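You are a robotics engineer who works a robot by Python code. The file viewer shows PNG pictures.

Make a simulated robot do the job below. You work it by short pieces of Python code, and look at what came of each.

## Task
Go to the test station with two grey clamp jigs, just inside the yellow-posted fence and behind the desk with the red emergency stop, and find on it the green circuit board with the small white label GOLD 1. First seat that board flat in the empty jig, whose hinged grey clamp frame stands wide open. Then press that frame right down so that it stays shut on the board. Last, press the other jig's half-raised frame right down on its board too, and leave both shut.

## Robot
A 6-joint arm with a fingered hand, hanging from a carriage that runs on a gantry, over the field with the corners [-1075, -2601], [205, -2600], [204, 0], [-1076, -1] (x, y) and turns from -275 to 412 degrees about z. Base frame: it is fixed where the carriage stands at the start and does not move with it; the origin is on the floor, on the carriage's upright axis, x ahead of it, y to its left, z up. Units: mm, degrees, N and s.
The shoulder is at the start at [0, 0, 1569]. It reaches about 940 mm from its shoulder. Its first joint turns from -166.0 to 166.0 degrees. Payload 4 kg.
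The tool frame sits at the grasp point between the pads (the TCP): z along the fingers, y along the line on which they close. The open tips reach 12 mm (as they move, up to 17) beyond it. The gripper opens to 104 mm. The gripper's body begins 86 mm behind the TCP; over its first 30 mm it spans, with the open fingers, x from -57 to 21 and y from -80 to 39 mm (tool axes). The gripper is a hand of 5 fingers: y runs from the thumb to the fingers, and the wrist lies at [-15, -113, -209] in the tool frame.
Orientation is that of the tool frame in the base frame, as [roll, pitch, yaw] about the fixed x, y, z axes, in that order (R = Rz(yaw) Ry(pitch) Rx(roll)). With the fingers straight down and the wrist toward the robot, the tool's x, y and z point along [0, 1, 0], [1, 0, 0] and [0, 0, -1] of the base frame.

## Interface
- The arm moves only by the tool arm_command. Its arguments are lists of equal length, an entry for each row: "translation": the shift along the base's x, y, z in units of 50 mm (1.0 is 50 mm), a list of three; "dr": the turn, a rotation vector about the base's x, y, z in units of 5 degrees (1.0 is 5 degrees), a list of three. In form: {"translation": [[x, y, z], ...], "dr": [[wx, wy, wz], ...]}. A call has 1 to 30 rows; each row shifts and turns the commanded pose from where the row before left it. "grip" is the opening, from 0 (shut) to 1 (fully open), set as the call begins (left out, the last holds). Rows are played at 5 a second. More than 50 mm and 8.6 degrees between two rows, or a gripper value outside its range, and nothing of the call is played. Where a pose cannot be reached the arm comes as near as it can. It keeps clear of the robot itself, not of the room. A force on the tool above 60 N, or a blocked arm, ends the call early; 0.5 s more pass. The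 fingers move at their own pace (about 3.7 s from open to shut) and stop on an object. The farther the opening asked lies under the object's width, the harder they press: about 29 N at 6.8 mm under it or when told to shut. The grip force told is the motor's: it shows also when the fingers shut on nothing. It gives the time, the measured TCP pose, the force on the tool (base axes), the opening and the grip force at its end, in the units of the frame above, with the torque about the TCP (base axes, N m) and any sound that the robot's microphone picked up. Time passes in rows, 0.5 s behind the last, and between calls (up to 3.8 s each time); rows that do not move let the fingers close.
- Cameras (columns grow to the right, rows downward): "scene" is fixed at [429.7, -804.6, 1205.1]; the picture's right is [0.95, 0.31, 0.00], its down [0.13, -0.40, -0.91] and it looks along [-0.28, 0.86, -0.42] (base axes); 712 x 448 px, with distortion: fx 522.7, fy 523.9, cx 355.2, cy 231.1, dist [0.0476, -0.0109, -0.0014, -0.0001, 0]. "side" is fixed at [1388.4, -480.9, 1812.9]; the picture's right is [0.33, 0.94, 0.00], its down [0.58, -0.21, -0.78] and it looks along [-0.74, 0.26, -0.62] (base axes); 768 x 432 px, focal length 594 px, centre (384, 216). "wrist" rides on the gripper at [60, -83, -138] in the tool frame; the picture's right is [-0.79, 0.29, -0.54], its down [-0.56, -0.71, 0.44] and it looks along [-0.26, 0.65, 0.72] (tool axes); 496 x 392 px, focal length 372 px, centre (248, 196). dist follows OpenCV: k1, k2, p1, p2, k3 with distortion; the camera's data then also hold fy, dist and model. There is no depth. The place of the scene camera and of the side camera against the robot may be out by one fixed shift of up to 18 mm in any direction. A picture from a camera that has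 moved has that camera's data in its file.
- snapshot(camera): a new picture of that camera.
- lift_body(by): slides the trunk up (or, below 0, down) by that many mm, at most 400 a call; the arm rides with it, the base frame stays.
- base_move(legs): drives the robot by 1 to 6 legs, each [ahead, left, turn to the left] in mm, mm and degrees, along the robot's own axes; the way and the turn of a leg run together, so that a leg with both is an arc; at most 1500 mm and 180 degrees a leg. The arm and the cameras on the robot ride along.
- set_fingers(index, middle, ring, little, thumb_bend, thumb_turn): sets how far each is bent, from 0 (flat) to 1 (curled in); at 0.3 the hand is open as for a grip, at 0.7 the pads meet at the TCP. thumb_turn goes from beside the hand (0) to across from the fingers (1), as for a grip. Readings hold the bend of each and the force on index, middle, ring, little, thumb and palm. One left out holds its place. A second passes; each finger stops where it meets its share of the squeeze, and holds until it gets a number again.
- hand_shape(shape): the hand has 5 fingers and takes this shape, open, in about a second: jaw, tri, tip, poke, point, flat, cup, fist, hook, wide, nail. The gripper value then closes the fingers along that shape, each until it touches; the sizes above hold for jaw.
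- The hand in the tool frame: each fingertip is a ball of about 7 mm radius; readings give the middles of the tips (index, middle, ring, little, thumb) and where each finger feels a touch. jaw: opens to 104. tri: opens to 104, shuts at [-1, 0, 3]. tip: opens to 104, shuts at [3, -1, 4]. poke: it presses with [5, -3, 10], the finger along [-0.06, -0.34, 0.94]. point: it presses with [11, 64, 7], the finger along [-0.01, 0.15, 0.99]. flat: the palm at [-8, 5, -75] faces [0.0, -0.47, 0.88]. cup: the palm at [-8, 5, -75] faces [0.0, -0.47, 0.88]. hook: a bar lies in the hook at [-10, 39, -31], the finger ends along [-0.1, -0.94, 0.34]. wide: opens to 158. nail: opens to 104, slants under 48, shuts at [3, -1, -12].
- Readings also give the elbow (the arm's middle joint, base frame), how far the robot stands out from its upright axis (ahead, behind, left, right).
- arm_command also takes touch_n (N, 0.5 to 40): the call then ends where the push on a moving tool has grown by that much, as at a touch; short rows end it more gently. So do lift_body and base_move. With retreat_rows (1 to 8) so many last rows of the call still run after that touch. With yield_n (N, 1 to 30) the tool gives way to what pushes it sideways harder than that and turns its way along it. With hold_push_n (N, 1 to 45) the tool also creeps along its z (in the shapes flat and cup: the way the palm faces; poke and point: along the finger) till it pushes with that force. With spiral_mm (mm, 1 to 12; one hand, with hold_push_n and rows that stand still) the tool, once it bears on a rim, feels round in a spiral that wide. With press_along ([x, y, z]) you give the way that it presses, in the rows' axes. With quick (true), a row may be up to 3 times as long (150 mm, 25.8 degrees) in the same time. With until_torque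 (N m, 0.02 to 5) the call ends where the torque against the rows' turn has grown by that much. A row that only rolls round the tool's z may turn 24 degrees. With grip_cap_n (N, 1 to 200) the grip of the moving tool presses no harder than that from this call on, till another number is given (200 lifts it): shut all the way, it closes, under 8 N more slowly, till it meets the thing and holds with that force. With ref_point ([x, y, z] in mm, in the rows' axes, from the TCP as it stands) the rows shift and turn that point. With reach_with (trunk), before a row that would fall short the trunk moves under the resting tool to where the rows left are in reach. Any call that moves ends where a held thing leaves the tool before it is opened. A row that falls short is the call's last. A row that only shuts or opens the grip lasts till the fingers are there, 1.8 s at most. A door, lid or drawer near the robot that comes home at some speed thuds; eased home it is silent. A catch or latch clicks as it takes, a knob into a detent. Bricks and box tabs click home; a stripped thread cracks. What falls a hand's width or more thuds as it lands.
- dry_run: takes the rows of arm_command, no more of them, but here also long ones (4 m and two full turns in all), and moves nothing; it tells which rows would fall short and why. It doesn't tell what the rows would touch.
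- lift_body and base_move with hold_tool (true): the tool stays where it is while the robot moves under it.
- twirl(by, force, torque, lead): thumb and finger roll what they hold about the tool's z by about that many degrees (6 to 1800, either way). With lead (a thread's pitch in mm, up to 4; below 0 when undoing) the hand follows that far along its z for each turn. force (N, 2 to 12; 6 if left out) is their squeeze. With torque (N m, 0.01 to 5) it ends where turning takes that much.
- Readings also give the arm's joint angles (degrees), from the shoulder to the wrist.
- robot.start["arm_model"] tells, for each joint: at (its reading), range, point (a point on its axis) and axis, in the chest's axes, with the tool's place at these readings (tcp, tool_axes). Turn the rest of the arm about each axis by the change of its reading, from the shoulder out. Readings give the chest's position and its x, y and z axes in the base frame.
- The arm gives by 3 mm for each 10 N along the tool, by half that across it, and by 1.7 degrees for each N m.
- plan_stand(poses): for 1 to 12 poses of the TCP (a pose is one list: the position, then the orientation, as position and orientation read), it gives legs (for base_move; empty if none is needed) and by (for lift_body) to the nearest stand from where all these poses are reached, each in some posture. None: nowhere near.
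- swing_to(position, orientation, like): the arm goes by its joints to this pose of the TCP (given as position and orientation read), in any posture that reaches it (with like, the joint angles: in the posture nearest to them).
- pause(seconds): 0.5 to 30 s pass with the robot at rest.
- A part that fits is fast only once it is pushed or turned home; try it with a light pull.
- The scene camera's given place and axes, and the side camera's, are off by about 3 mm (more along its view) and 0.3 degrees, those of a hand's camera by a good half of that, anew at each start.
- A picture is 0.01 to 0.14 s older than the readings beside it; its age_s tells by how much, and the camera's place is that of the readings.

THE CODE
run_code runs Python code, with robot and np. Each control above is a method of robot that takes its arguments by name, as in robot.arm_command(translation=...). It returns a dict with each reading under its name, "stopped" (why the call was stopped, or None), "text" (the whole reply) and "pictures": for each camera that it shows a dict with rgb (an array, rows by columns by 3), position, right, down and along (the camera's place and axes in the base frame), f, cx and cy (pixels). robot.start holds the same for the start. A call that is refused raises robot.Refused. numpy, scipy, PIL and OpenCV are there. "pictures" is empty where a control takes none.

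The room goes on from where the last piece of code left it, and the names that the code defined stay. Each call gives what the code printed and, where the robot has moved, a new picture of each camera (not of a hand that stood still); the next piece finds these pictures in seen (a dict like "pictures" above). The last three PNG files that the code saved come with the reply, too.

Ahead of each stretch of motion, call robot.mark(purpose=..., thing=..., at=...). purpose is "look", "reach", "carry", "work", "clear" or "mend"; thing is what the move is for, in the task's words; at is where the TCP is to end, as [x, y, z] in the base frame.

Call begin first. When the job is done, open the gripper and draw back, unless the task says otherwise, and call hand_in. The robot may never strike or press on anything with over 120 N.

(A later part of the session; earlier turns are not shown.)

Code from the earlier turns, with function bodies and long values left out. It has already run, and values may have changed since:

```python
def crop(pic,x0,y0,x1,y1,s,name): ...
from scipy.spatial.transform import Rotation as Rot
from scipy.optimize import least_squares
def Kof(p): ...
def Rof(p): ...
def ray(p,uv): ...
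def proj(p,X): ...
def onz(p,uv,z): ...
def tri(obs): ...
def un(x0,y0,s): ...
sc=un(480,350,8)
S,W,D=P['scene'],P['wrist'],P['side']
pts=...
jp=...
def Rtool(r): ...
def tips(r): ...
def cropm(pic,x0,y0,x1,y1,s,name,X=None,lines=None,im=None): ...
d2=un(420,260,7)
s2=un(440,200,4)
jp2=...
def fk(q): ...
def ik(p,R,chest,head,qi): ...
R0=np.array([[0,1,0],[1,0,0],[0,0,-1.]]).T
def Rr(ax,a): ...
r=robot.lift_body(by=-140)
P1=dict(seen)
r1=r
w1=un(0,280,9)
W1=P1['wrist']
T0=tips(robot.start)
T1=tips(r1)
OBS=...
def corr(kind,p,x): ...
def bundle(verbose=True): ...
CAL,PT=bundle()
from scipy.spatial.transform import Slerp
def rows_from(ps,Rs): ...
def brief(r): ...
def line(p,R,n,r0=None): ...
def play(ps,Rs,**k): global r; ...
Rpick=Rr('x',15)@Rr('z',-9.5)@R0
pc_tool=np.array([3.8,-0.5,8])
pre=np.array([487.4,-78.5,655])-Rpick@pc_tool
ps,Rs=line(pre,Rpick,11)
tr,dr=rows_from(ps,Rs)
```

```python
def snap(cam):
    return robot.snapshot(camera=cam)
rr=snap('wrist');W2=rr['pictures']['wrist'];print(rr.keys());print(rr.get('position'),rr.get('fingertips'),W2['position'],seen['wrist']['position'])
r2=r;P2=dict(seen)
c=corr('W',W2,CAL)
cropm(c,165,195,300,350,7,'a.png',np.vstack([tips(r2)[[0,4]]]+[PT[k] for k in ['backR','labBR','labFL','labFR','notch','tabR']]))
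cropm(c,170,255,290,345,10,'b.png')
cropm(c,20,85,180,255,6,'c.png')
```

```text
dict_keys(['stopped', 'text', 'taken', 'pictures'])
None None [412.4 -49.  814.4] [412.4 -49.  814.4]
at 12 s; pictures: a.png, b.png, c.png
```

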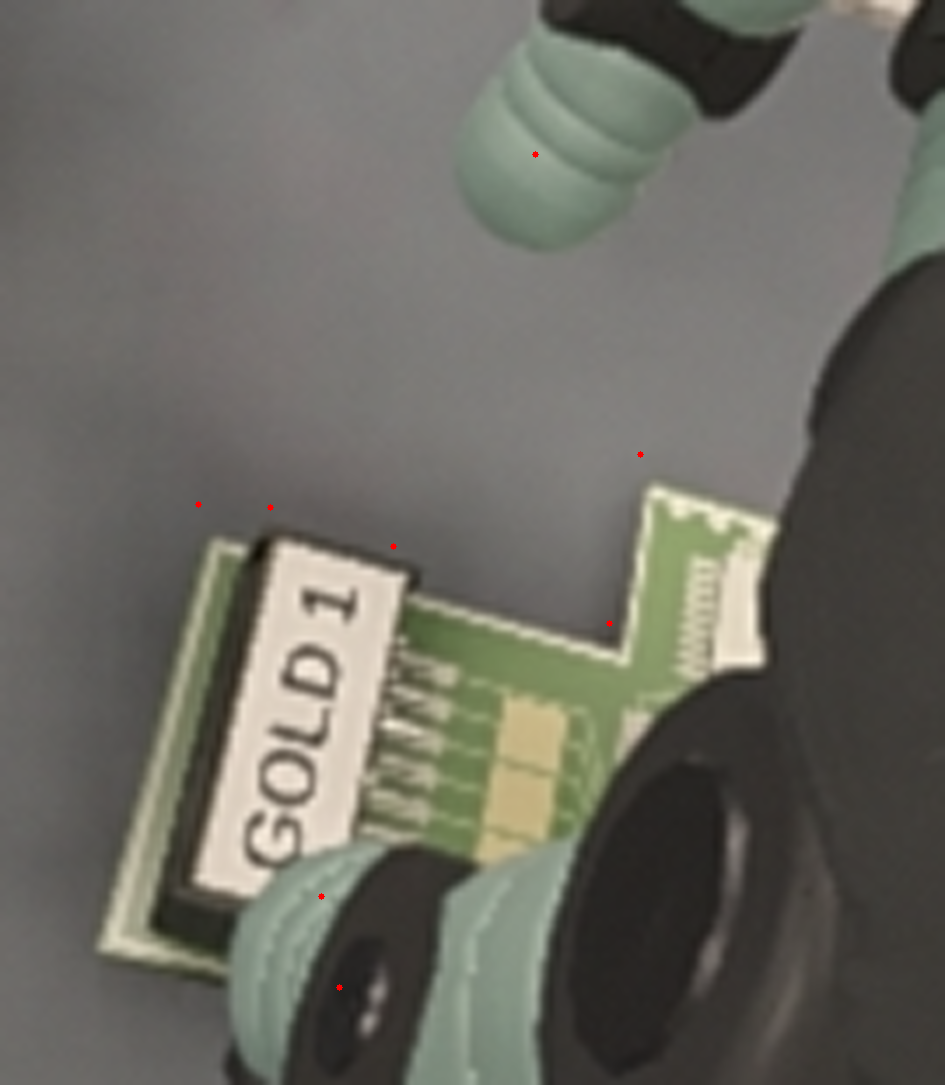

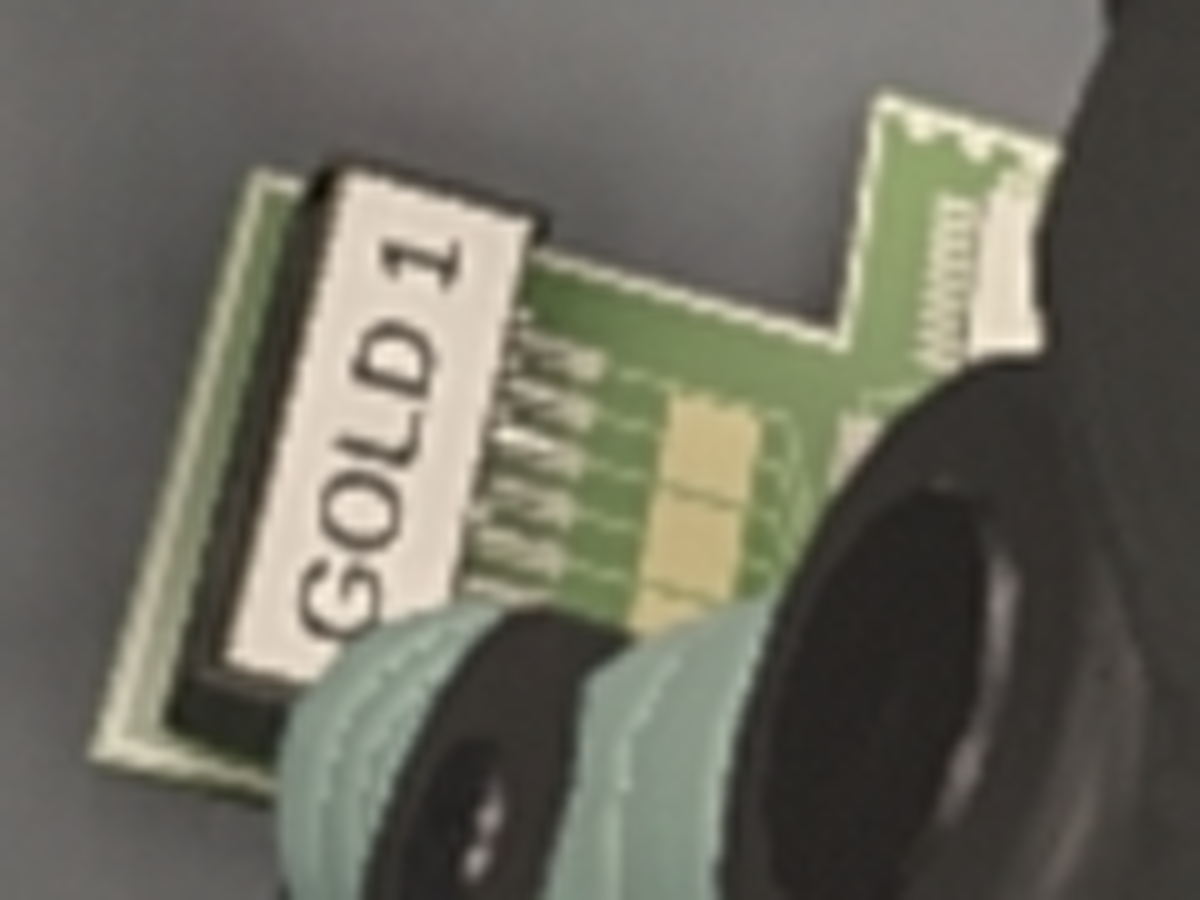

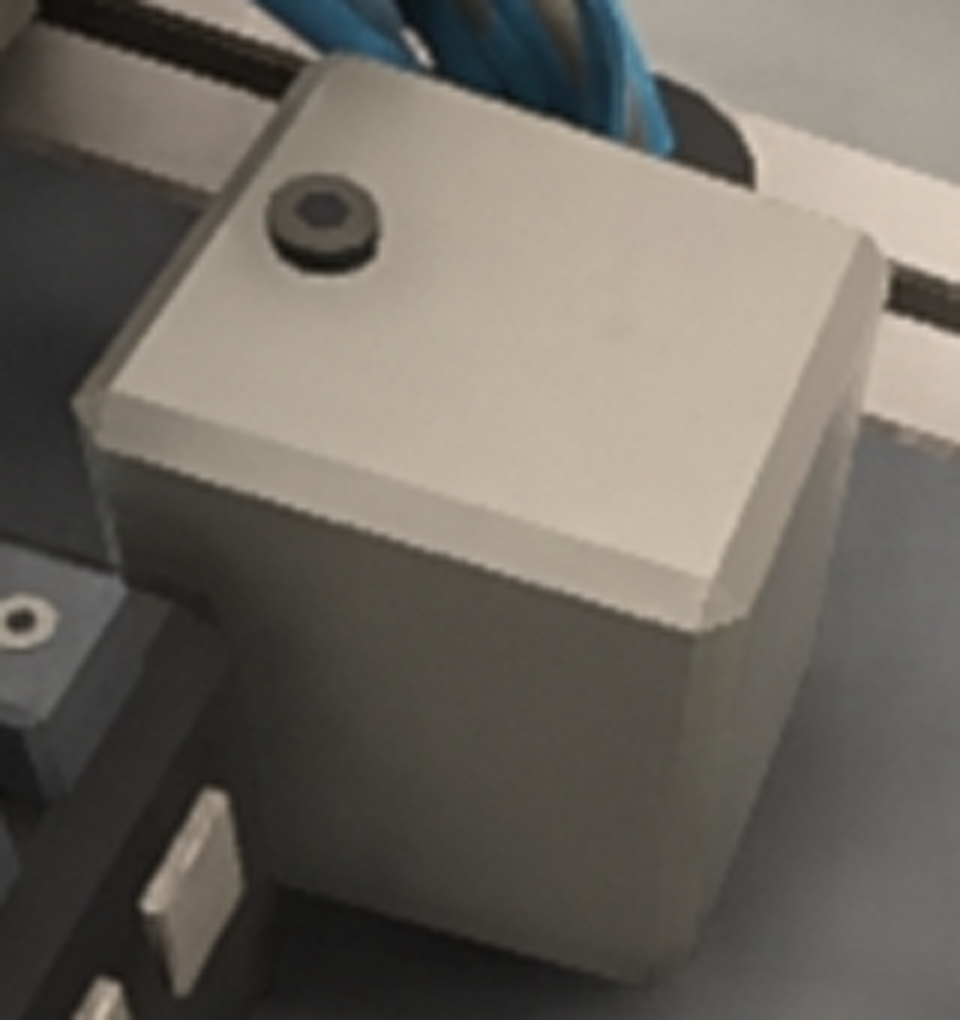

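```python
w2=un(170,255,10)
for k,uv in {'tabR':(878,88),'notch':(836,332),'backR':(255,166),'backL':(86,757),'labFR':(533,222),'labBR':(345,171),'labBL':(226,662)}.items():
    OBS.append(('W',W2,k,w2(*uv),.4))
OBS.append(('W',W2,tips(r2)[0],un(165,195,7)(546,160),1.5))
OBS+=[('W',W2,'boxscrew',un(20,85,6)(320,211),.5),('S',S,'boxscrew',s2(488,512),.6),('D',D,'boxscrew',d2(282,519),.6),('S',S,'backL',sc(304,252),1.)]
CAL,PT=bundle()
for p_,rr_ in [(W,robot.start),(W1,r1),(W2,r2)]:
    Rt=Rtool(rr_);print(Rt.T@(p_['position']-rr_['position']),np.round(Rot.from_matrix(Rof(p_)@Rt).as_euler('xyz',degrees=True),2).tolist())
for o in OBS:
    if o[0]=='W' and isinstance(o[2],str): print(o[2],proj(corr('W',o[1],CAL),PT[o[2]])[0]-o[3])
for z in (603,605,607):
    print(z,[onz(W2,w2(*uv),z) for uv in [(878,88),(836,332),(255,166),(86,757),(165,722)]])
print(tips(r2))
```

```text
cal [-5.18, -6.31, 4.2, -0.97, 0.35, -0.31, 0.09, 0.09, 0.03, 0.45, -0.06, -3.23, 0.08, 0.07, -0.22, -1.13, -0.04, -0.08, 0.14, 0.08, 0.41] rms 0.433125904740118
backL [468.8 -67.8 604.2] [1.  0.8 2.3]
backR [504.1 -68.2 605.1] [0.9 0.7 1.6]
boxscrew [528.8  10.6 673. ] [1.1 1.  1.4]
cap2 [-21.2 180.6 703. ] [4.8 5.8 4.8]
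fr1 topB [ 52.4 122.4 869.1] [3.8 5.  3.4]
fr1 topF [ 59.5  38.7 877.4] [3.7 4.6 3.4]
fr2 botB [ 59.6 209.5 738.6] [4.1 5.5 4.3]
fr2 lugB [ 66.8 190.6 729.6] [4.  5.3 4.3]
frontL [ 468.9 -152.   605.8] [0.9 0.9 1.6]
frontR [ 520.9 -151.6  605. ] [0.9 0.8 1.6]
hingeB [ 76.2 111.5 753.8] [3.7 4.9 3.9]
hingeF [ 72.2  52.5 751.6] [3.7 4.7 3.9]
jig BR [183.  127.3 730.2] [3.2 4.5 4.1]
jig FL [ 80.9  40.6 731.2] [3.6 4.6 4. ]
jig FR [191.1  41.8 731.2] [2.8 4.1 3.6]
labBL [472.5 -72.8 614.3] [1.  0.8 2.5]
labBR [500.7 -72.4 615.7] [0.9 0.7 1.5]
labFL [471.6 -83.7 615.7] [0.9 0.8 1.7]
labFR [500.7 -83.5 616. ] [0.9 0.7 1.5]
notch [ 504.5 -105.8  604.3] [0.9 0.8 1.4]
plate BR [322.4 171.5 720.6] [2.5 4.1 3.7]
post top [197.2  82.1 749.9] [2.9 4.2 3.5]
screwFL [  94.4 -120.3  722.2] [3.3 4.  3.8]
screwFR [ 305.8 -120.8  723.2] [1.9 3.2 3. ]
shelf FL [-106.6  211.2 1087.6] [5.2 6.  3. ]
shelf FR [ 363.9  303.8 1088.6] [2.5 4.3 2.5]
tab1 B [ 43.4  97.6 888.9] [3.8 4.9 3.2]
tab1 F [ 43.4  67.  889.4] [3.8 4.8 3.2]
tab2 B [-13.4 184.5 847.5] [4.5 5.6 3.8]
tab2 F [-12.7 152.4 849. ] [4.5 5.4 3.7]
tabR [ 520.8 -105.7  605.5] [0.9 0.8 1.4]
unit FL [540.4  44.2 791.3] [1.6 2.9 2.5]
unit FR [626.7  43.8 792.3] [1.6 2.7 2.4]
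[  60.   -84.1 -139.4] [42.21, 14.98, -144.56]
[  60.9  -84.2 -140.6] [42.11, 14.96, -144.66]
[  60.7  -84.  -140.4] [41.96, 15.1, -144.67]
frontL [0.3 0.4]
frontR [0.1 0.1]
tabR [ 0.1 -0.5]
notch [-0.1 -0.2]
backR [ 0. -0.]
labFR [0.4 0. ]
labFL [ 0.4 -0.1]
labBR [ 0.2 -0.2]
frontL [-0.3  0.6]
frontR [-0.2  0.6]
tabR [-0.3  0.9]
notch [-0.2  0.8]
backR [0.1 1.2]
labFR [-0.2  0.9]
labFL [-0.4  0.8]
labBR [-0.6  0.9]
labBL [-0.3  0.3]
tabR [-0.1 -0.6]
notch [-0.1 -0.6]
backR [-0.3 -0.8]
backL [-0.1 -0.6]
labFR [-0.2 -0.6]
labBR [ 0.  -0.7]
labBL [-0.  -0.4]
boxscrew [-0.1 -0.6]
603 [array([ 522.6, -107.6,  603. ]), array([ 505.6, -107.3,  603. ]), array([505.7, -69.6, 603. ]), array([469.9, -68.8, 603. ]), array([472.7, -72.5, 603. ])]
605 [array([ 521.6, -107. ,  605. ]), array([ 504.7, -106.7,  605. ]), array([504.9, -69.4, 605. ]), array([469.3, -68.6, 605. ]), array([472.1, -72.3, 605. ])]
607 [array([ 520.5, -106.5,  607. ]), array([ 503.8, -106.1,  607. ]), array([504. , -69.2, 607. ]), array([468.8, -68.4, 607. ]), array([471.6, -72.1, 607. ])]
[[ 516.3  -80.   657. ]
 [ 480.3 -104.5  702.2]
 [ 473.3 -121.7  706.1]
 [ 468.7 -137.8  708.2]
 [ 455.1  -78.1  657.6]]
at 12 s; pictures: none, as the robot has not moved
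```

```python
pc_tool=np.array([3.4,-0.3,3.6])
Rpick=Rr('x',15)@Rr('z',-9.2)@R0
tgt=np.array([486.8,-78.5,609.0])-Rpick@pc_tool
robot.mark(purpose='reach',thing='green circuit board GOLD 1',at=(tgt+[0,0,2]).tolist())
ps,Rs=line(tgt+[0,0,12],Rpick,5)
ps=list(ps)+[tgt+[0,0,z] for z in (9,7,5,3.5,2,1,0,-1,-2)]+[tgt+[0,0,-1]]
Rs=list(Rs)+[Rpick]*10
play(ps,Rs,touch_n=2,retreat_rows=1);print(r['text']);print(tips(r)[[0,4]])
```

```text
stopped None | t 15.7 pos [487.4, -83.7, 611.5] ori [-177.7, -14.3, 80.6] F [-0.3, 0.9, 2.1] w 44.7 gf 0.0 ff [1.1, 0.1, 0.0, 0.0, 0.0, 0.1]
t: 15.7
position: [487.4, -83.7, 611.5]
orientation: [-177.7, -14.3, 80.6]
contact_force: [-0.3, 0.9, 2.1]
wrist_torque: [0.03, -0.04, -0.03]
grip_width: 44.7
grip_force: 0.0
shape: tip
bend: [0.53, 0.93, 0.95, 0.96, 0.55, 1.0]
finger forces: [1.1, 0.1, 0.0, 0.0, 0.0, 0.1]
fingertips: [[7.7, 29.8, 3.7], [-9.9, -3.6, -46.4], [-26.4, -7.9, -54.7], [-42.0, -9.9, -61.0], [-0.5, -30.9, 3.4]]
touch: [[3.6, 30.5, 12.3], -, -, -, -]
joint angles: [-30.6, 6.8, 0.0, 40.6, 12.4, -11.4, 38.1]
elbow: [180.3, -224.2, 1060.6]
joints allow a turn about the tool's z of: [40.0, -40.0]
trunk travel left (down, up): [-380.0, 218.0]
robot x, y, heading: [109.4, -262.7, 0.2]
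stands out: [429.0, 97.0, 238.0, 97.0]
chest position: [110.7, -268.4, 1429.1]
chest axes: [[1.0, 0.0, 0.0], [0.0, 1.0, 0.0], [0.0, 0.0, 1.0]]
[[518.  -80.  608.7]
 [456.8 -78.6 609.3]]
at 16 s; pictures: scene, wrist, side
```

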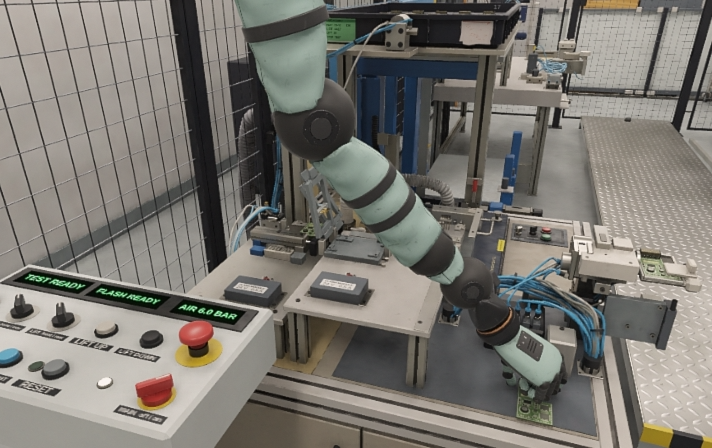

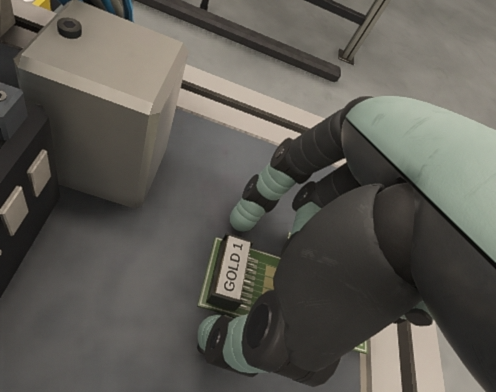

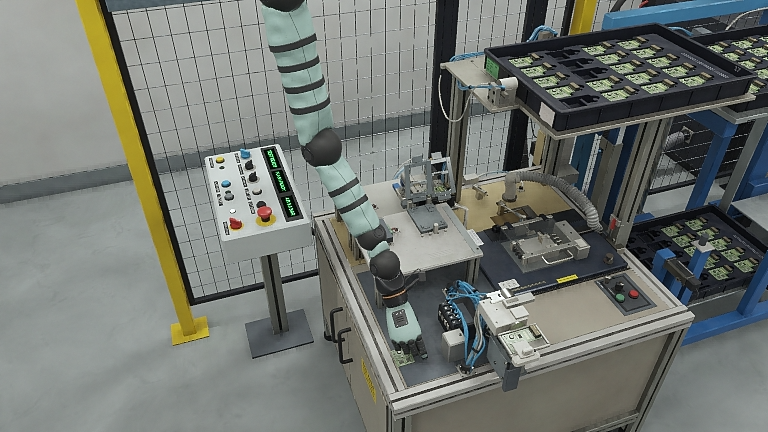

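```python
r3=r;W3=snap('wrist')['pictures']['wrist']
c=corr('W',W3,CAL)
cropm(c,185,195,305,350,7,'a.png',np.vstack([tips(r3)[[0,4]]]+[PT[k] for k in ['backR','backL','labBL','labBR','labFL','labFR','notch']]),lines=[tips(r3)[[0,4]]])
cropm(c,190,225,290,325,10,'b.png')
cropm(c,40,5,100,55,10,'c.png',[PT['boxscrew']])
```

```text
at 16 s; pictures: a.png, b.png, c.png
```

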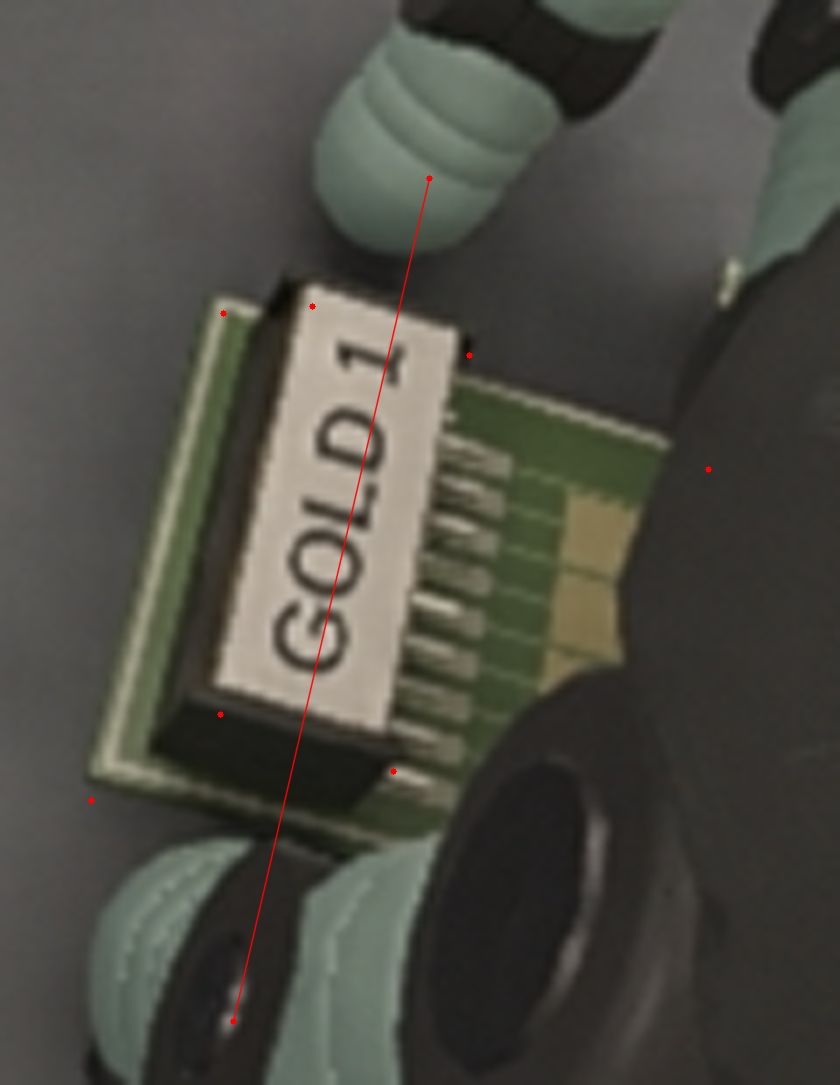

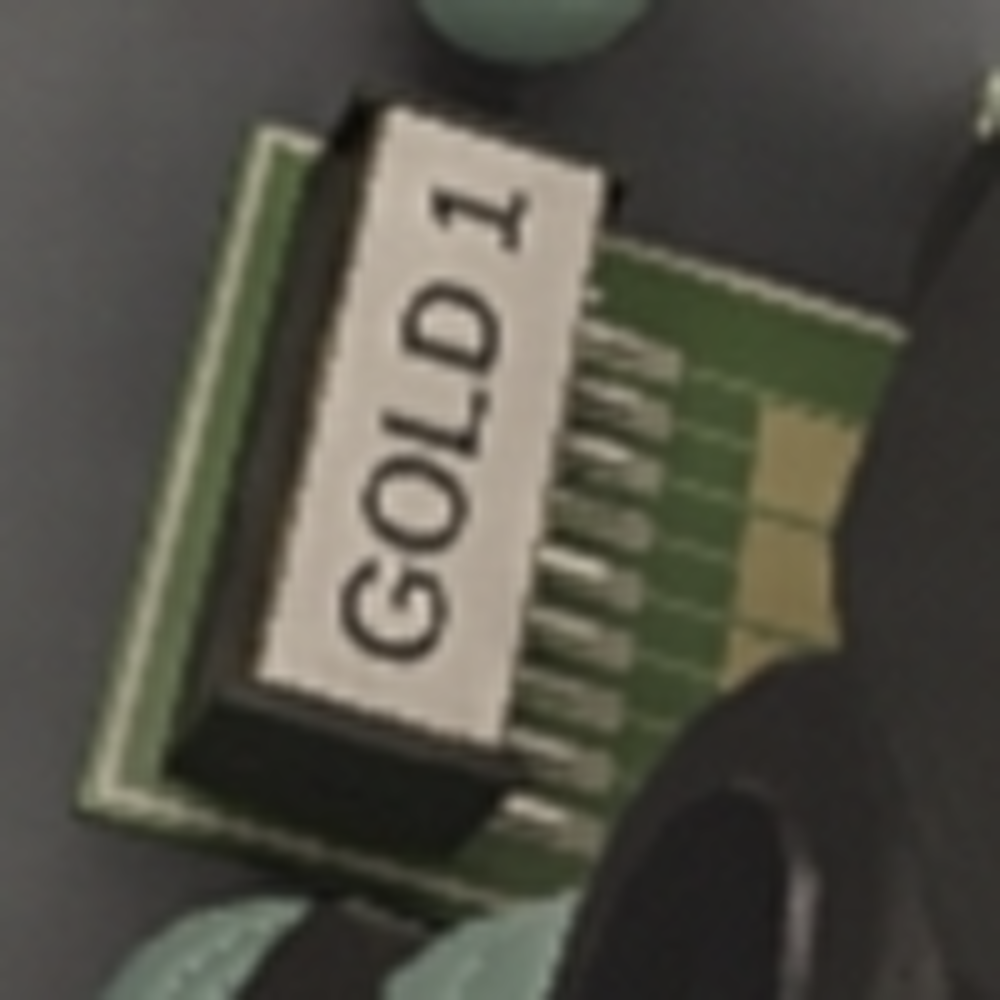

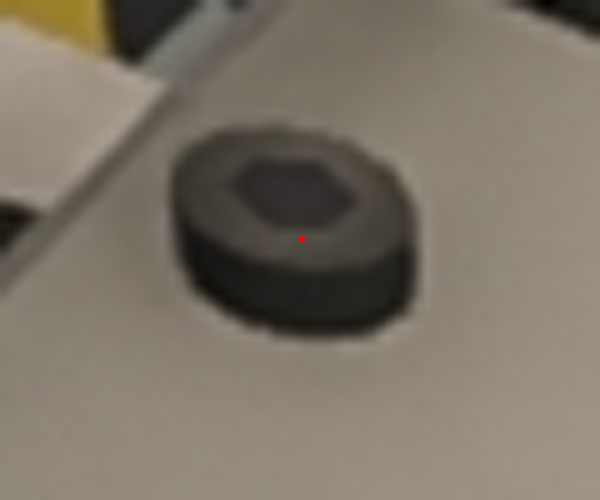

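```python
np.set_printoptions(precision=2)
for p_,rr_ in [(r2['pictures']['wrist'],r2),(W2,r2),(r3['pictures']['wrist'],r3),(W3,r3)]:
    Rt=Rtool(rr_);print(p_['position'],Rt.T@(p_['position']-rr_['position']),np.round(Rot.from_matrix(Rof(p_)@Rt).as_euler('xyz',degrees=True),2).tolist())
w3=un(190,225,10)
for k,uv in {'backR':(254,123),'backL':(80,800),'labFR':(608,172),'labBR':(389,105),'labBL':(254,676),'labFL':(500,745)}.items():
    OBS.append(('W',W3,k,w3(*uv),.4))
OBS.append(('W',W3,'boxscrew',un(40,5,10)(292,193),.5))
import inspect
def bundle(verbose=True,sp=.6,sa=.15):
    names=sorted({o[2] for o in OBS if isinstance(o[2],str)})
    names=[n for n in names if sum(1 for o in OBS if isinstance(o[2],str) and o[2]==n)>1]
    X0=np.array([tri([(o[1],o[3]) for o in OBS if isinstance(o[2],str) and o[2]==n])[0] for n in names])
    obs=[o for o in OBS if not isinstance(o[2],str) or o[2] in names]
    groups={}
    for o in obs: groups.setdefault(id(o[1]),[]).append(o)
    wid=[g for g in groups if groups[g][0][0]=='W']
    sig=np.r_[[10]*3,2,2,4,[.25]*3,2,2,4,[.25]*3,1.2,1.2,2.2,[.15]*3,([sp]*3+[sa]*3)*len(wid)]
    n0=len(sig)
    def f(x):
        X=x[n0:].reshape(-1,3);res=[x[:n0]/sig]
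        for gi,g in groups.items():
            xx=x[:21].copy()
            if gi in wid: j=21+6*wid.index(gi);xx[15:21]+=x[j:j+6]
            c=corr(g[0][0],g[0][1],xx)
            Q=np.array([X[names.index(o[2])] if isinstance(o[2],str) else o[2] for o in g])
            res.append(((proj(c,Q)-np.array([o[3] for o in g]))/np.array([o[4] for o in g])[:,None]).ravel())
        return np.concatenate(res)
    s=least_squares(f,np.r_[np.zeros(n0),X0.ravel()],loss='soft_l1',f_scale=2)
    sd_=np.sqrt(np.diag(np.linalg.inv(s.jac.T@s.jac)))
    X=s.x[n0:].reshape(-1,3)
    if verbose:
        print('cal',np.round(s.x[:21],2).tolist(),'rms',np.sqrt(np.mean(s.fun**2)));print(s.x[21:n0].reshape(-1,6))
        for n,a,b in zip(names,X,sd_[n0:].reshape(-1,3)): print(n,a,b)
    return s.x[:21],dict(zip(names,X))
CAL,PT=bundle()
```

```text
Traceback (most recent call last):
  File "code18", line 3, in <module>
    for p_,rr_ in [(r2['pictures']['wrist'],r2),(W2,r2),(r3['pictures']['wrist'],r3),(W3,r3)]:
                    ~~~~~~~~~~~~~~^^^^^^^^^
KeyError: 'wrist'
at 16 s; pictures: none, as the robot has not moved
```

```python
for p_,rr_ in [(W2,r2),(seen.get('wrist',W3),r3),(W3,r3)]:
    Rt=Rtool(rr_);print(p_['position'],Rt.T@(p_['position']-rr_['position']),np.round(Rot.from_matrix(Rof(p_)@Rt).as_euler('xyz',degrees=True),2).tolist())
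w3=un(190,225,10)
for k,uv in {'backR':(254,123),'backL':(80,800),'labFR':(608,172),'labBR':(389,105),'labBL':(254,676),'labFL':(500,745)}.items():
    OBS.append(('W',W3,k,w3(*uv),.4))
OBS.append(('W',W3,'boxscrew',un(40,5,10)(292,193),.5))
def bundle(verbose=True,sp=.6,sa=.15):
    names=sorted({o[2] for o in OBS if isinstance(o[2],str)})
    names=[n for n in names if sum(1 for o in OBS if isinstance(o[2],str) and o[2]==n)>1]
    X0=np.array([tri([(o[1],o[3]) for o in OBS if isinstance(o[2],str) and o[2]==n])[0] for n in names])
    obs=[o for o in OBS if not isinstance(o[2],str) or o[2] in names]
    groups={}
    for o in obs: groups.setdefault(id(o[1]),[]).append(o)
    wid=[g for g in groups if groups[g][0][0]=='W']
    sig=np.r_[[10]*3,2,2,4,[.25]*3,2,2,4,[.25]*3,1.2,1.2,2.2,[.15]*3,([sp]*3+[sa]*3)*len(wid)]
    n0=len(sig)
    def f(x):
        X=x[n0:].reshape(-1,3);res=[x[:n0]/sig]
        for gi,g in groups.items():
            xx=x[:21].copy()
            if gi in wid: j=21+6*wid.index(gi);xx[15:21]+=x[j:j+6]
            c=corr(g[0][0],g[0][1],xx)
            Q=np.array([X[names.index(o[2])] if isinstance(o[2],str) else o[2] for o in g])
            res.append(((proj(c,Q)-np.array([o[3] for o in g]))/np.array([o[4] for o in g])[:,None]).ravel())
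        return np.concatenate(res)
    s=least_squares(f,np.r_[np.zeros(n0),X0.ravel()],loss='soft_l1',f_scale=2)
    sd_=np.sqrt(np.diag(np.linalg.inv(s.jac.T@s.jac)))
    X=s.x[n0:].reshape(-1,3)
    if verbose:
        print('cal',np.round(s.x[:21],2).tolist(),'rms',np.sqrt(np.mean(s.fun**2)));print(s.x[21:n0].reshape(-1,6))
        for n,a,b in zip(names,X,sd_[n0:].reshape(-1,3)): print(n,a,b)
    return s.x[:21],dict(zip(names,X))
CAL,PT=bundle()
```

```text
[412.4 -49.  814.4] [  60.69  -83.99 -140.4 ] [41.96, 15.1, -144.67]
[414.2 -47.1 765.4] [  61.42  -83.88 -139.91] [42.06, 14.76, -144.77]
[414.2 -47.1 765.4] [  61.42  -83.88 -139.91] [42.06, 14.76, -144.77]
cal [-5.95, -6.62, 4.16, -1.07, 0.51, -0.15, 0.09, 0.02, 0.08, 0.52, -0.14, -3.47, 0.11, 0.05, -0.18, -0.81, 0.84, -0.27, 0.06, 0.04, 0.08] rms 0.42423585788785084
[[ 0.08  0.1  -0.01  0.07 -0.03  0.03]
 [-0.12  0.21  0.09  0.1   0.02  0.05]
 [-0.13 -0.6   0.12 -0.16  0.07 -0.  ]
 [-0.03  0.46 -0.23  0.04 -0.02  0.  ]]
backL [469.11 -67.58 605.02] [0.92 0.69 2.08]
backR [504.69 -67.94 604.36] [0.81 0.67 1.38]
boxscrew [529.12  10.44 673.83] [0.98 0.9  1.19]
cap2 [-20.66 180.54 702.83] [4.65 5.55 4.56]
fr1 topB [ 52.68 122.39 868.88] [3.71 4.75 3.21]
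fr1 topF [ 59.86  38.55 876.96] [3.54 4.42 3.09]
fr2 botB [ 60.16 209.39 738.46] [4.01 5.26 4.12]
fr2 lugB [ 67.31 190.57 729.47] [3.92 5.15 4.1 ]
frontL [ 469.12 -151.65  605.44] [0.81 0.77 1.5 ]
frontR [ 521.11 -151.46  604.89] [0.84 0.77 1.45]
hingeB [ 76.6  111.52 753.66] [3.64 4.74 3.78]
hingeF [ 72.53  52.49 751.39] [3.56 4.53 3.72]
jig BR [183.58 127.31 729.91] [3.05 4.39 3.74]
jig FL [ 81.3   40.6  730.98] [3.5  4.47 3.8 ]
jig FR [191.42  41.85 731.1 ] [2.76 4.03 3.45]
labBL [472.97 -72.44 614.38] [0.85 0.67 1.81]
labBR [501.1  -72.3  615.69] [0.8  0.65 1.3 ]
labFL [472.31 -83.17 616.1 ] [0.77 0.67 1.37]
labFR [501.13 -83.34 615.79] [0.79 0.66 1.27]
notch [ 504.92 -105.56  604.18] [0.8  0.69 1.33]
plate BR [322.87 171.47 720.64] [2.46 4.04 3.43]
post top [197.58  82.15 749.81] [2.79 4.13 3.39]
screwFL [  94.65 -120.21  721.83] [3.18 3.89 3.71]
screwFR [ 305.99 -120.6   723.03] [1.87 3.15 2.97]
shelf FL [-106.49  211.03 1087.19] [4.95 5.57 2.78]
shelf FR [ 363.96  303.6  1088.7 ] [2.42 4.04 2.3 ]
tab1 B [ 43.69  97.55 888.68] [3.71 4.67 3.08]
tab1 F [ 43.69  66.93 889.12] [3.66 4.56 3.04]
tab2 B [-13.02 184.42 847.31] [4.38 5.33 3.62]
tab2 F [-12.28 152.36 848.79] [4.31 5.19 3.55]
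tabR [ 521.15 -105.52  605.47] [0.81 0.69 1.31]
unit FL [540.71  44.26 791.45] [1.55 2.83 2.36]
unit FR [627.06  43.8  792.55] [1.52 2.63 2.22]
at 16 s; pictures: none, as the robot has not moved
```

```python
r=robot.arm_command(translation=[[0,0.6/50,2.2/50]]+[[0,0,0]]*5,dr=[[0,0,0]]*6,grip=0.2,grip_cap_n=18)
print(r['text']);print(tips(r)[[0,4]])
r4=r;W4=snap('wrist')['pictures']['wrist']
cropm(corr('W',W4,CAL),185,195,305,350,7,'a.png',tips(r4)[[0,4]])
```

```text
t: 17.4
position: [485.1, -81.9, 613.8]
orientation: [-177.7, -14.3, 80.6]
contact_force: [-0.1, -0.2, 0.1]
mean force: [-0.06, -0.08, -0.11]
wrist_torque: [0.01, 0.03, -0.03]
grip_width: 26.9
grip_force: 18.3
shape: tip
bend: [0.62, 0.98, 1.0, 1.0, 0.59, 1.0]
finger forces: [15.4, 0.1, 0.0, 0.0, 15.4, 0.0]
fingertips: [[7.4, 18.8, 2.9], [-9.7, -3.5, -54.9], [-25.8, -5.9, -63.1], [-42.3, -8.6, -66.8], [-2.3, -19.9, 2.2]]
touch: [[5.2, 15.4, 4.3], -, -, -, [-1.2, -14.8, 1.8]]
joint angles: [-30.8, 6.3, 0.0, 41.7, 12.5, -12.2, 38.1]
elbow: [180.5, -229.0, 1061.3]
joints allow a turn about the tool's z of: [40.0, -40.0]
trunk travel left (down, up): [-380.0, 218.0]
robot x, y, heading: [109.4, -262.7, 0.2]
stands out: [423.0, 97.0, 239.0, 97.0]
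chest position: [110.7, -268.4, 1429.1]
chest axes: [[1.0, 0.0, 0.0], [0.0, 1.0, 0.0], [0.0, 0.0, 1.0]]
[[504.84 -76.98 612.09]
 [465.09 -80.5  611.88]]
at 17 s; pictures: scene, wrist, side, a.png
```

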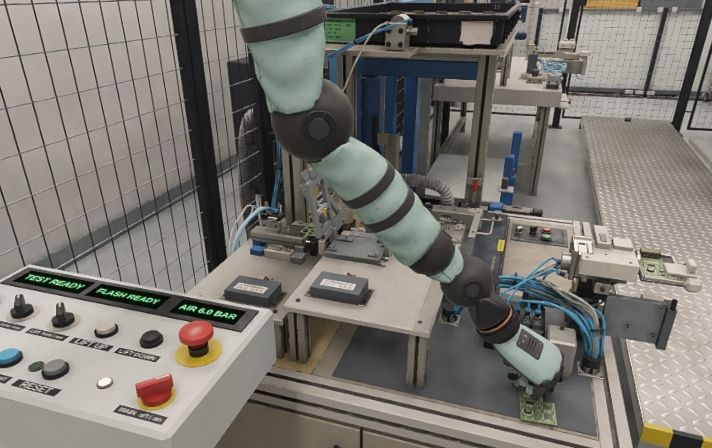

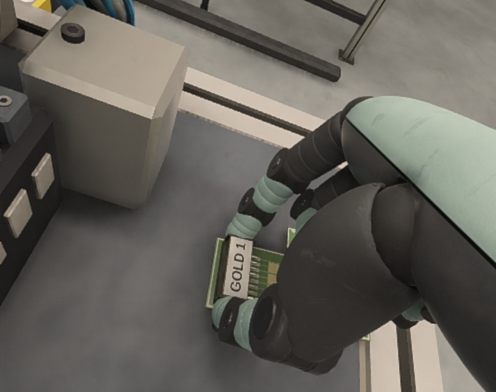

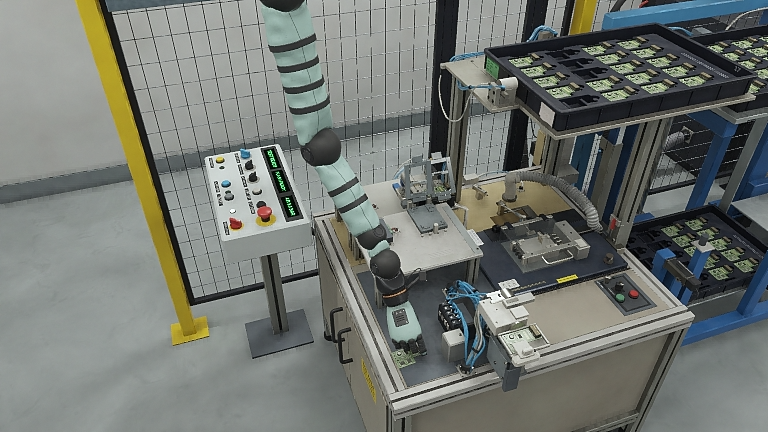

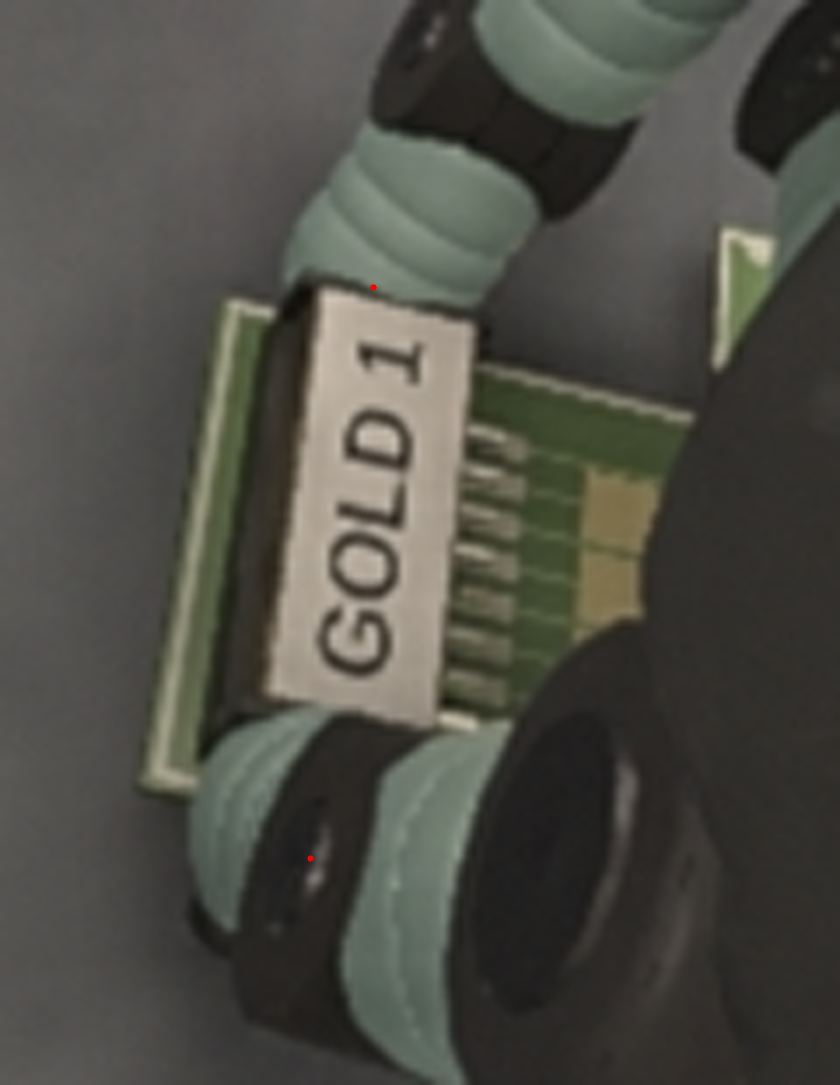

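```python
robot.mark(purpose='carry',thing='green circuit board GOLD 1',at=[106,72,745])
ps,Rs=line(np.array(r['position'])+[0,0,35],None,4)
play(ps,Rs);print(r['fingertips'],r.get('touch'))
r5=r;W5=snap('wrist')['pictures']['wrist'];S5=snap('scene')['pictures']['scene'];D5=snap('side')['pictures']['side']
cropm(W5,195,220,305,320,10,'a.png')
cropm(W4,195,220,305,320,10,'b.png')
cropm(W5,335,310,395,360,10,'c.png')
```

```text
stopped None | t 18.5 pos [485.5, -82.3, 650.1] ori [-177.8, -14.4, 80.7] F [-0.1, 0.3, -0.7] w 27.0 gf 17.9 ff [16.0, 0.0, 0.0, 0.1, 15.9, 0.0]
[[7.4, 18.8, 2.9], [-9.8, -2.8, -57.7], [-27.0, -4.6, -64.7], [-43.2, -8.4, -70.0], [-1.2, -20.2, 1.8]] [[6.2, 15.2, 3.9], None, None, None, [0.4, -15.2, 1.9]]
at 19 s; pictures: scene, wrist, side, a.png, b.png, c.png
```

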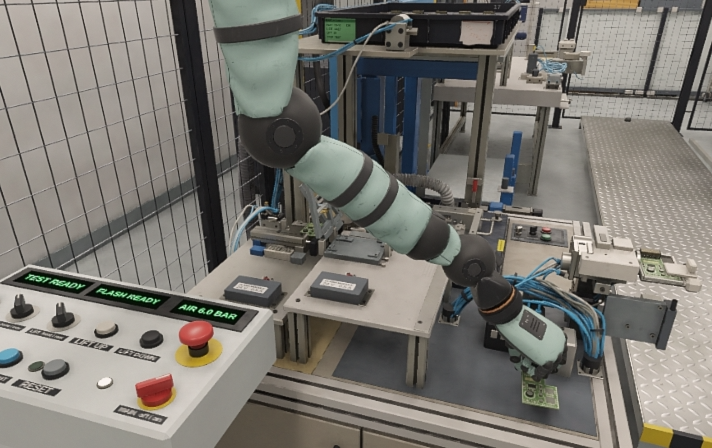

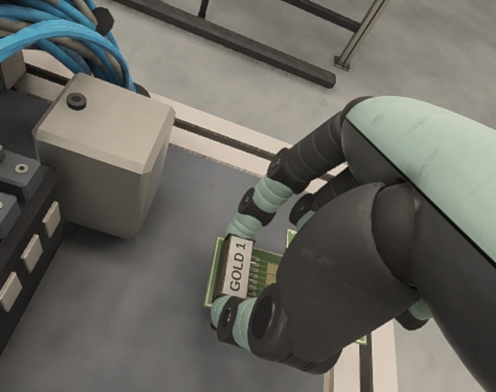

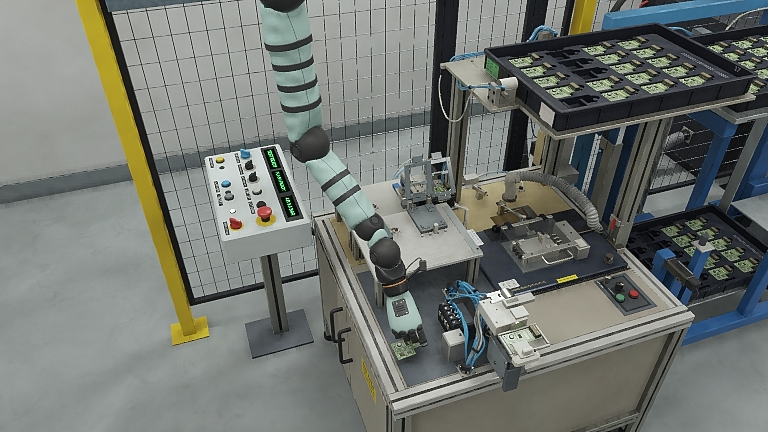

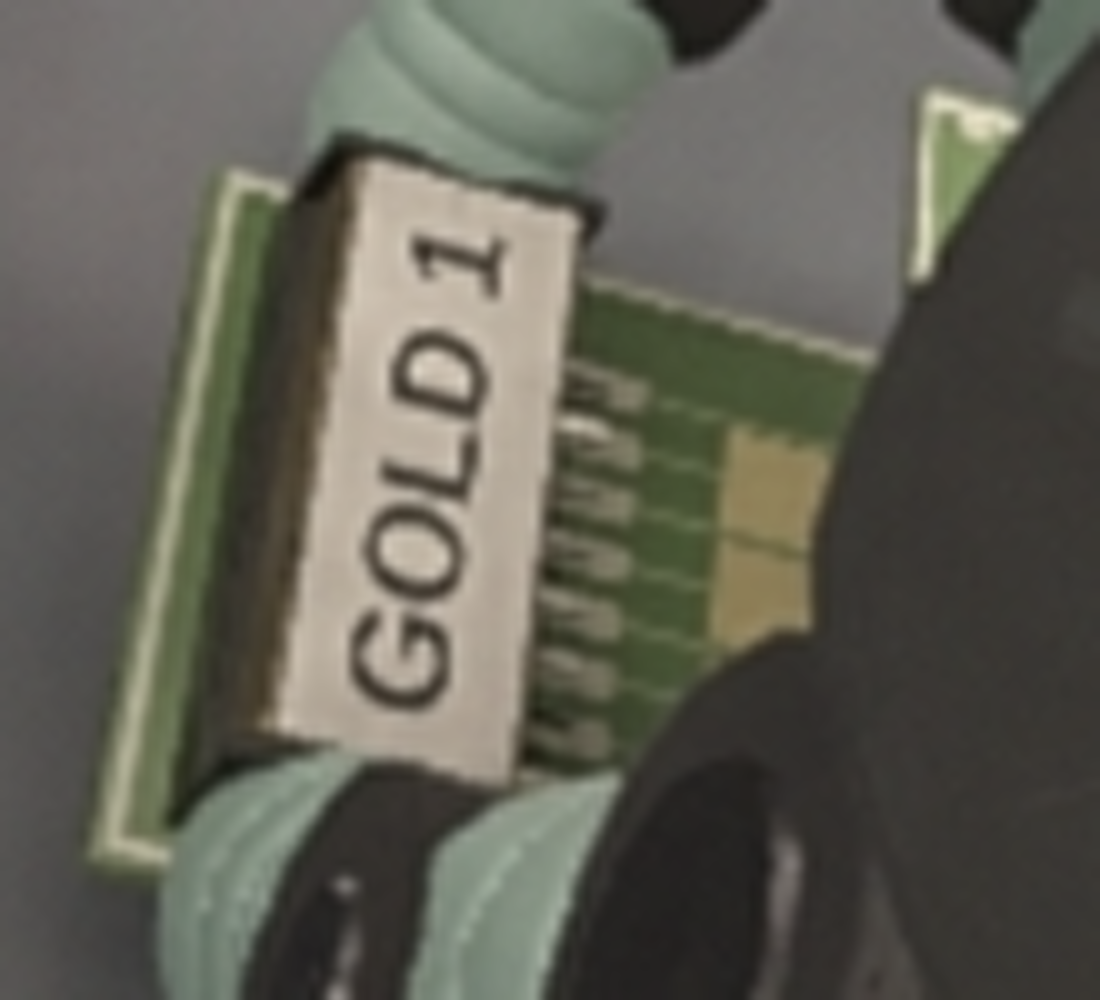

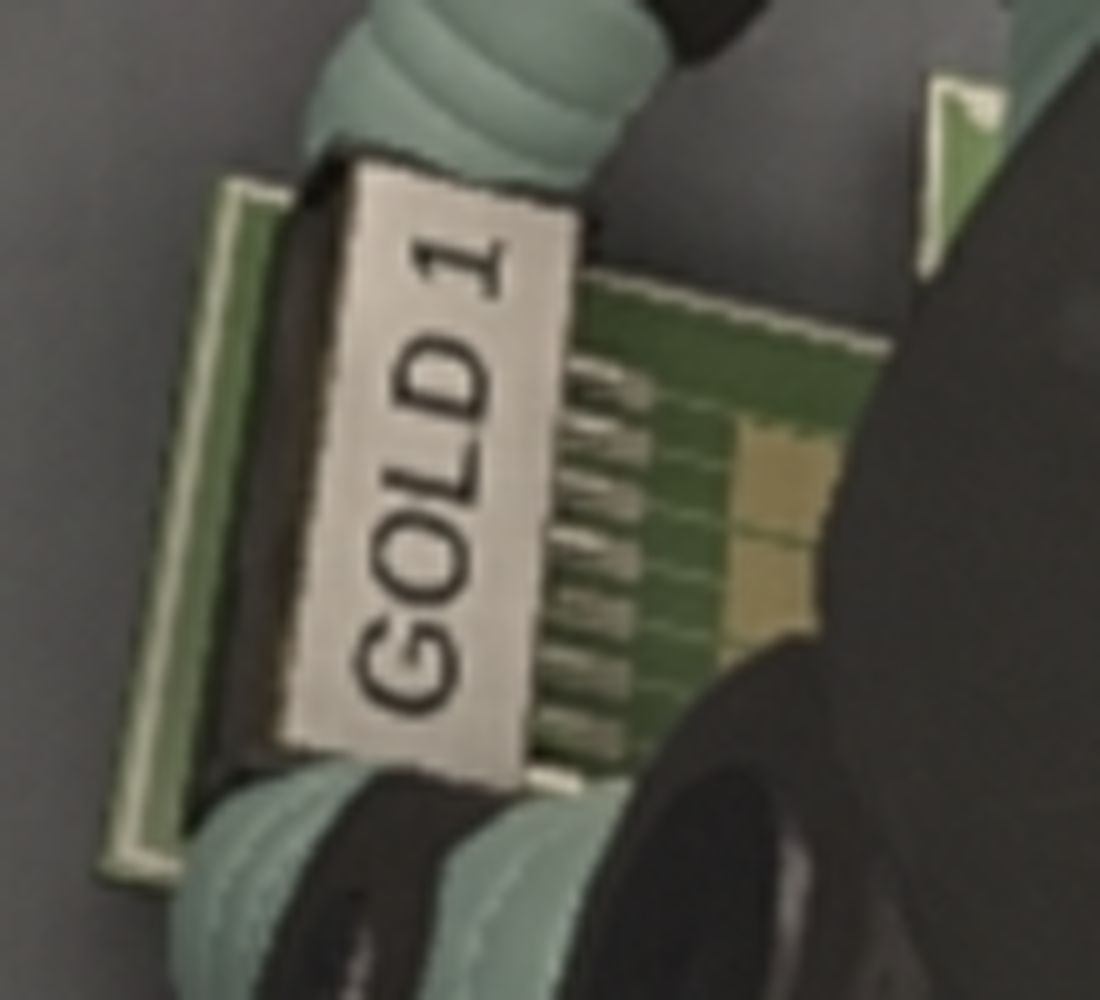

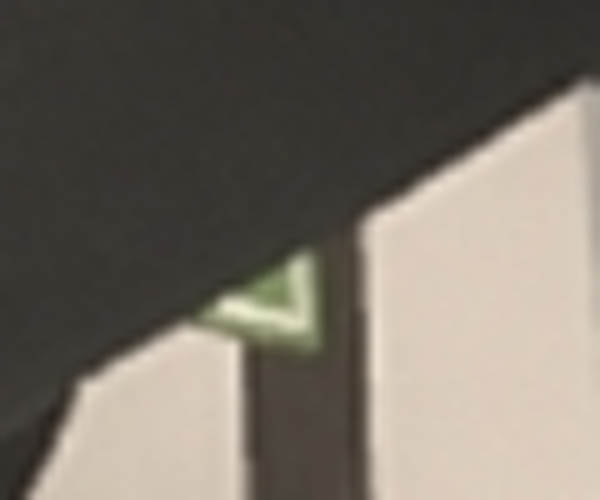

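```python
BM={'backL':(0,0,0),'backR':(36,0,0),'notch':(36,-38,0),'tabR':(52,-38,0),'frontR':(52,-84,0),'frontL':(0,-84,0),
'labBL':(3.7,-4.7,11),'labBR':(32.3,-4.7,11),'labFL':(3.7,-15.5,11),'labFR':(32.3,-15.5,11)}
OUT=np.array([BM[k] for k in ['backL','backR','notch','tabR','frontR','frontL','backL']],float)
def pnp(obs,x0):
    def f(x):
        R=Rot.from_euler('xyz',x[3:],degrees=True).as_matrix()
        return np.concatenate([(proj(c,R@np.array(BM[k],float)+x[:3])[0]-uv)*w for c,k,uv,w in obs])
    s=least_squares(f,x0);print('pose',s.x,'res',s.fun);return s.x
def bpts(x,Q=OUT): return Q@Rot.from_euler('xyz',x[3:],degrees=True).as_matrix().T+x[:3]
w5=un(195,220,10)
for Wk in (W1,W2,W3):
    pnp([(corr('W',Wk,CAL),o[2],o[3],1) for o in OBS if o[1] is Wk and isinstance(o[2],str) and o[2] in BM],[469,-68,605,0,0,0])
c4=corr('W',W4,CAL);c5=corr('W',W5,CAL)
o4={'backL':(100,866),'backR':(220,175),'tabR':(924,72),'labBR':(360,163),'labFR':(581,211),'labBL':(282,741),'labFL':(524,791)}
o5={'backL':(88,853),'backR':(220,167),'tabR':(919,88),'labBR':(363,155),'labFR':(582,211),'labBL':(273,729),'labFL':(511,787)}
x4=pnp([(c4,k,w5(*uv),1) for k,uv in o4.items()],[469,-68,605,0,0,0])
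x5=pnp([(c5,k,w5(*uv),1) for k,uv in o5.items()]+[(c5,'frontL',un(335,310,10)(322,338),1)],[469,-68,640,0,0,0])
cropm(corr('S',S5,CAL),505,360,575,420,14,'a.png',lines=[bpts(x5)])
cropm(corr('D',D5,CAL),380,325,435,370,18,'b.png',lines=[bpts(x5)])
cropm(c5,195,220,385,360,6,'c.png',lines=[bpts(x5)])
```

```text
pose [469.05 -67.4  608.33   1.83  -0.72   0.47] res [-0.11  0.08  0.07 -0.19 -0.18  0.31  0.25 -0.12 -0.07 -0.18  0.11  0.1   0.29 -0.19 -0.06  0.21 -0.3  -0.01]
pose [468.72 -68.53 602.02  -0.46  -1.01  -0.32] res [-0.02  0.7   0.35 -0.44 -0.36 -0.61  0.36  0.14 -0.64  0.07  0.41  0.09 -0.11  0.06]
pose [469.87 -67.69 603.94  -0.79   0.52  -0.39] res [ 0.32 -0.52 -0.14  0.74 -0.34  0.23  0.11  0.15  0.38 -0.34 -0.31 -0.28]
pose [469.55 -70.79 603.4    0.44  -1.03   4.46] res [ 0.6   0.75  0.03 -0.7   0.08  0.3   0.29 -0.26 -0.55  0.21  0.13 -0.14 -0.58 -0.17]
pose [468.92 -70.28 640.31   1.47  -0.23   3.23] res [ 0.29  0.85 -0.07 -0.52  0.47  0.31  0.17 -0.17 -0.61  0.12  0.14 -0.19 -0.22 -0.33 -0.15 -0.06]
at 19 s; pictures: a.png, b.png, c.png
```

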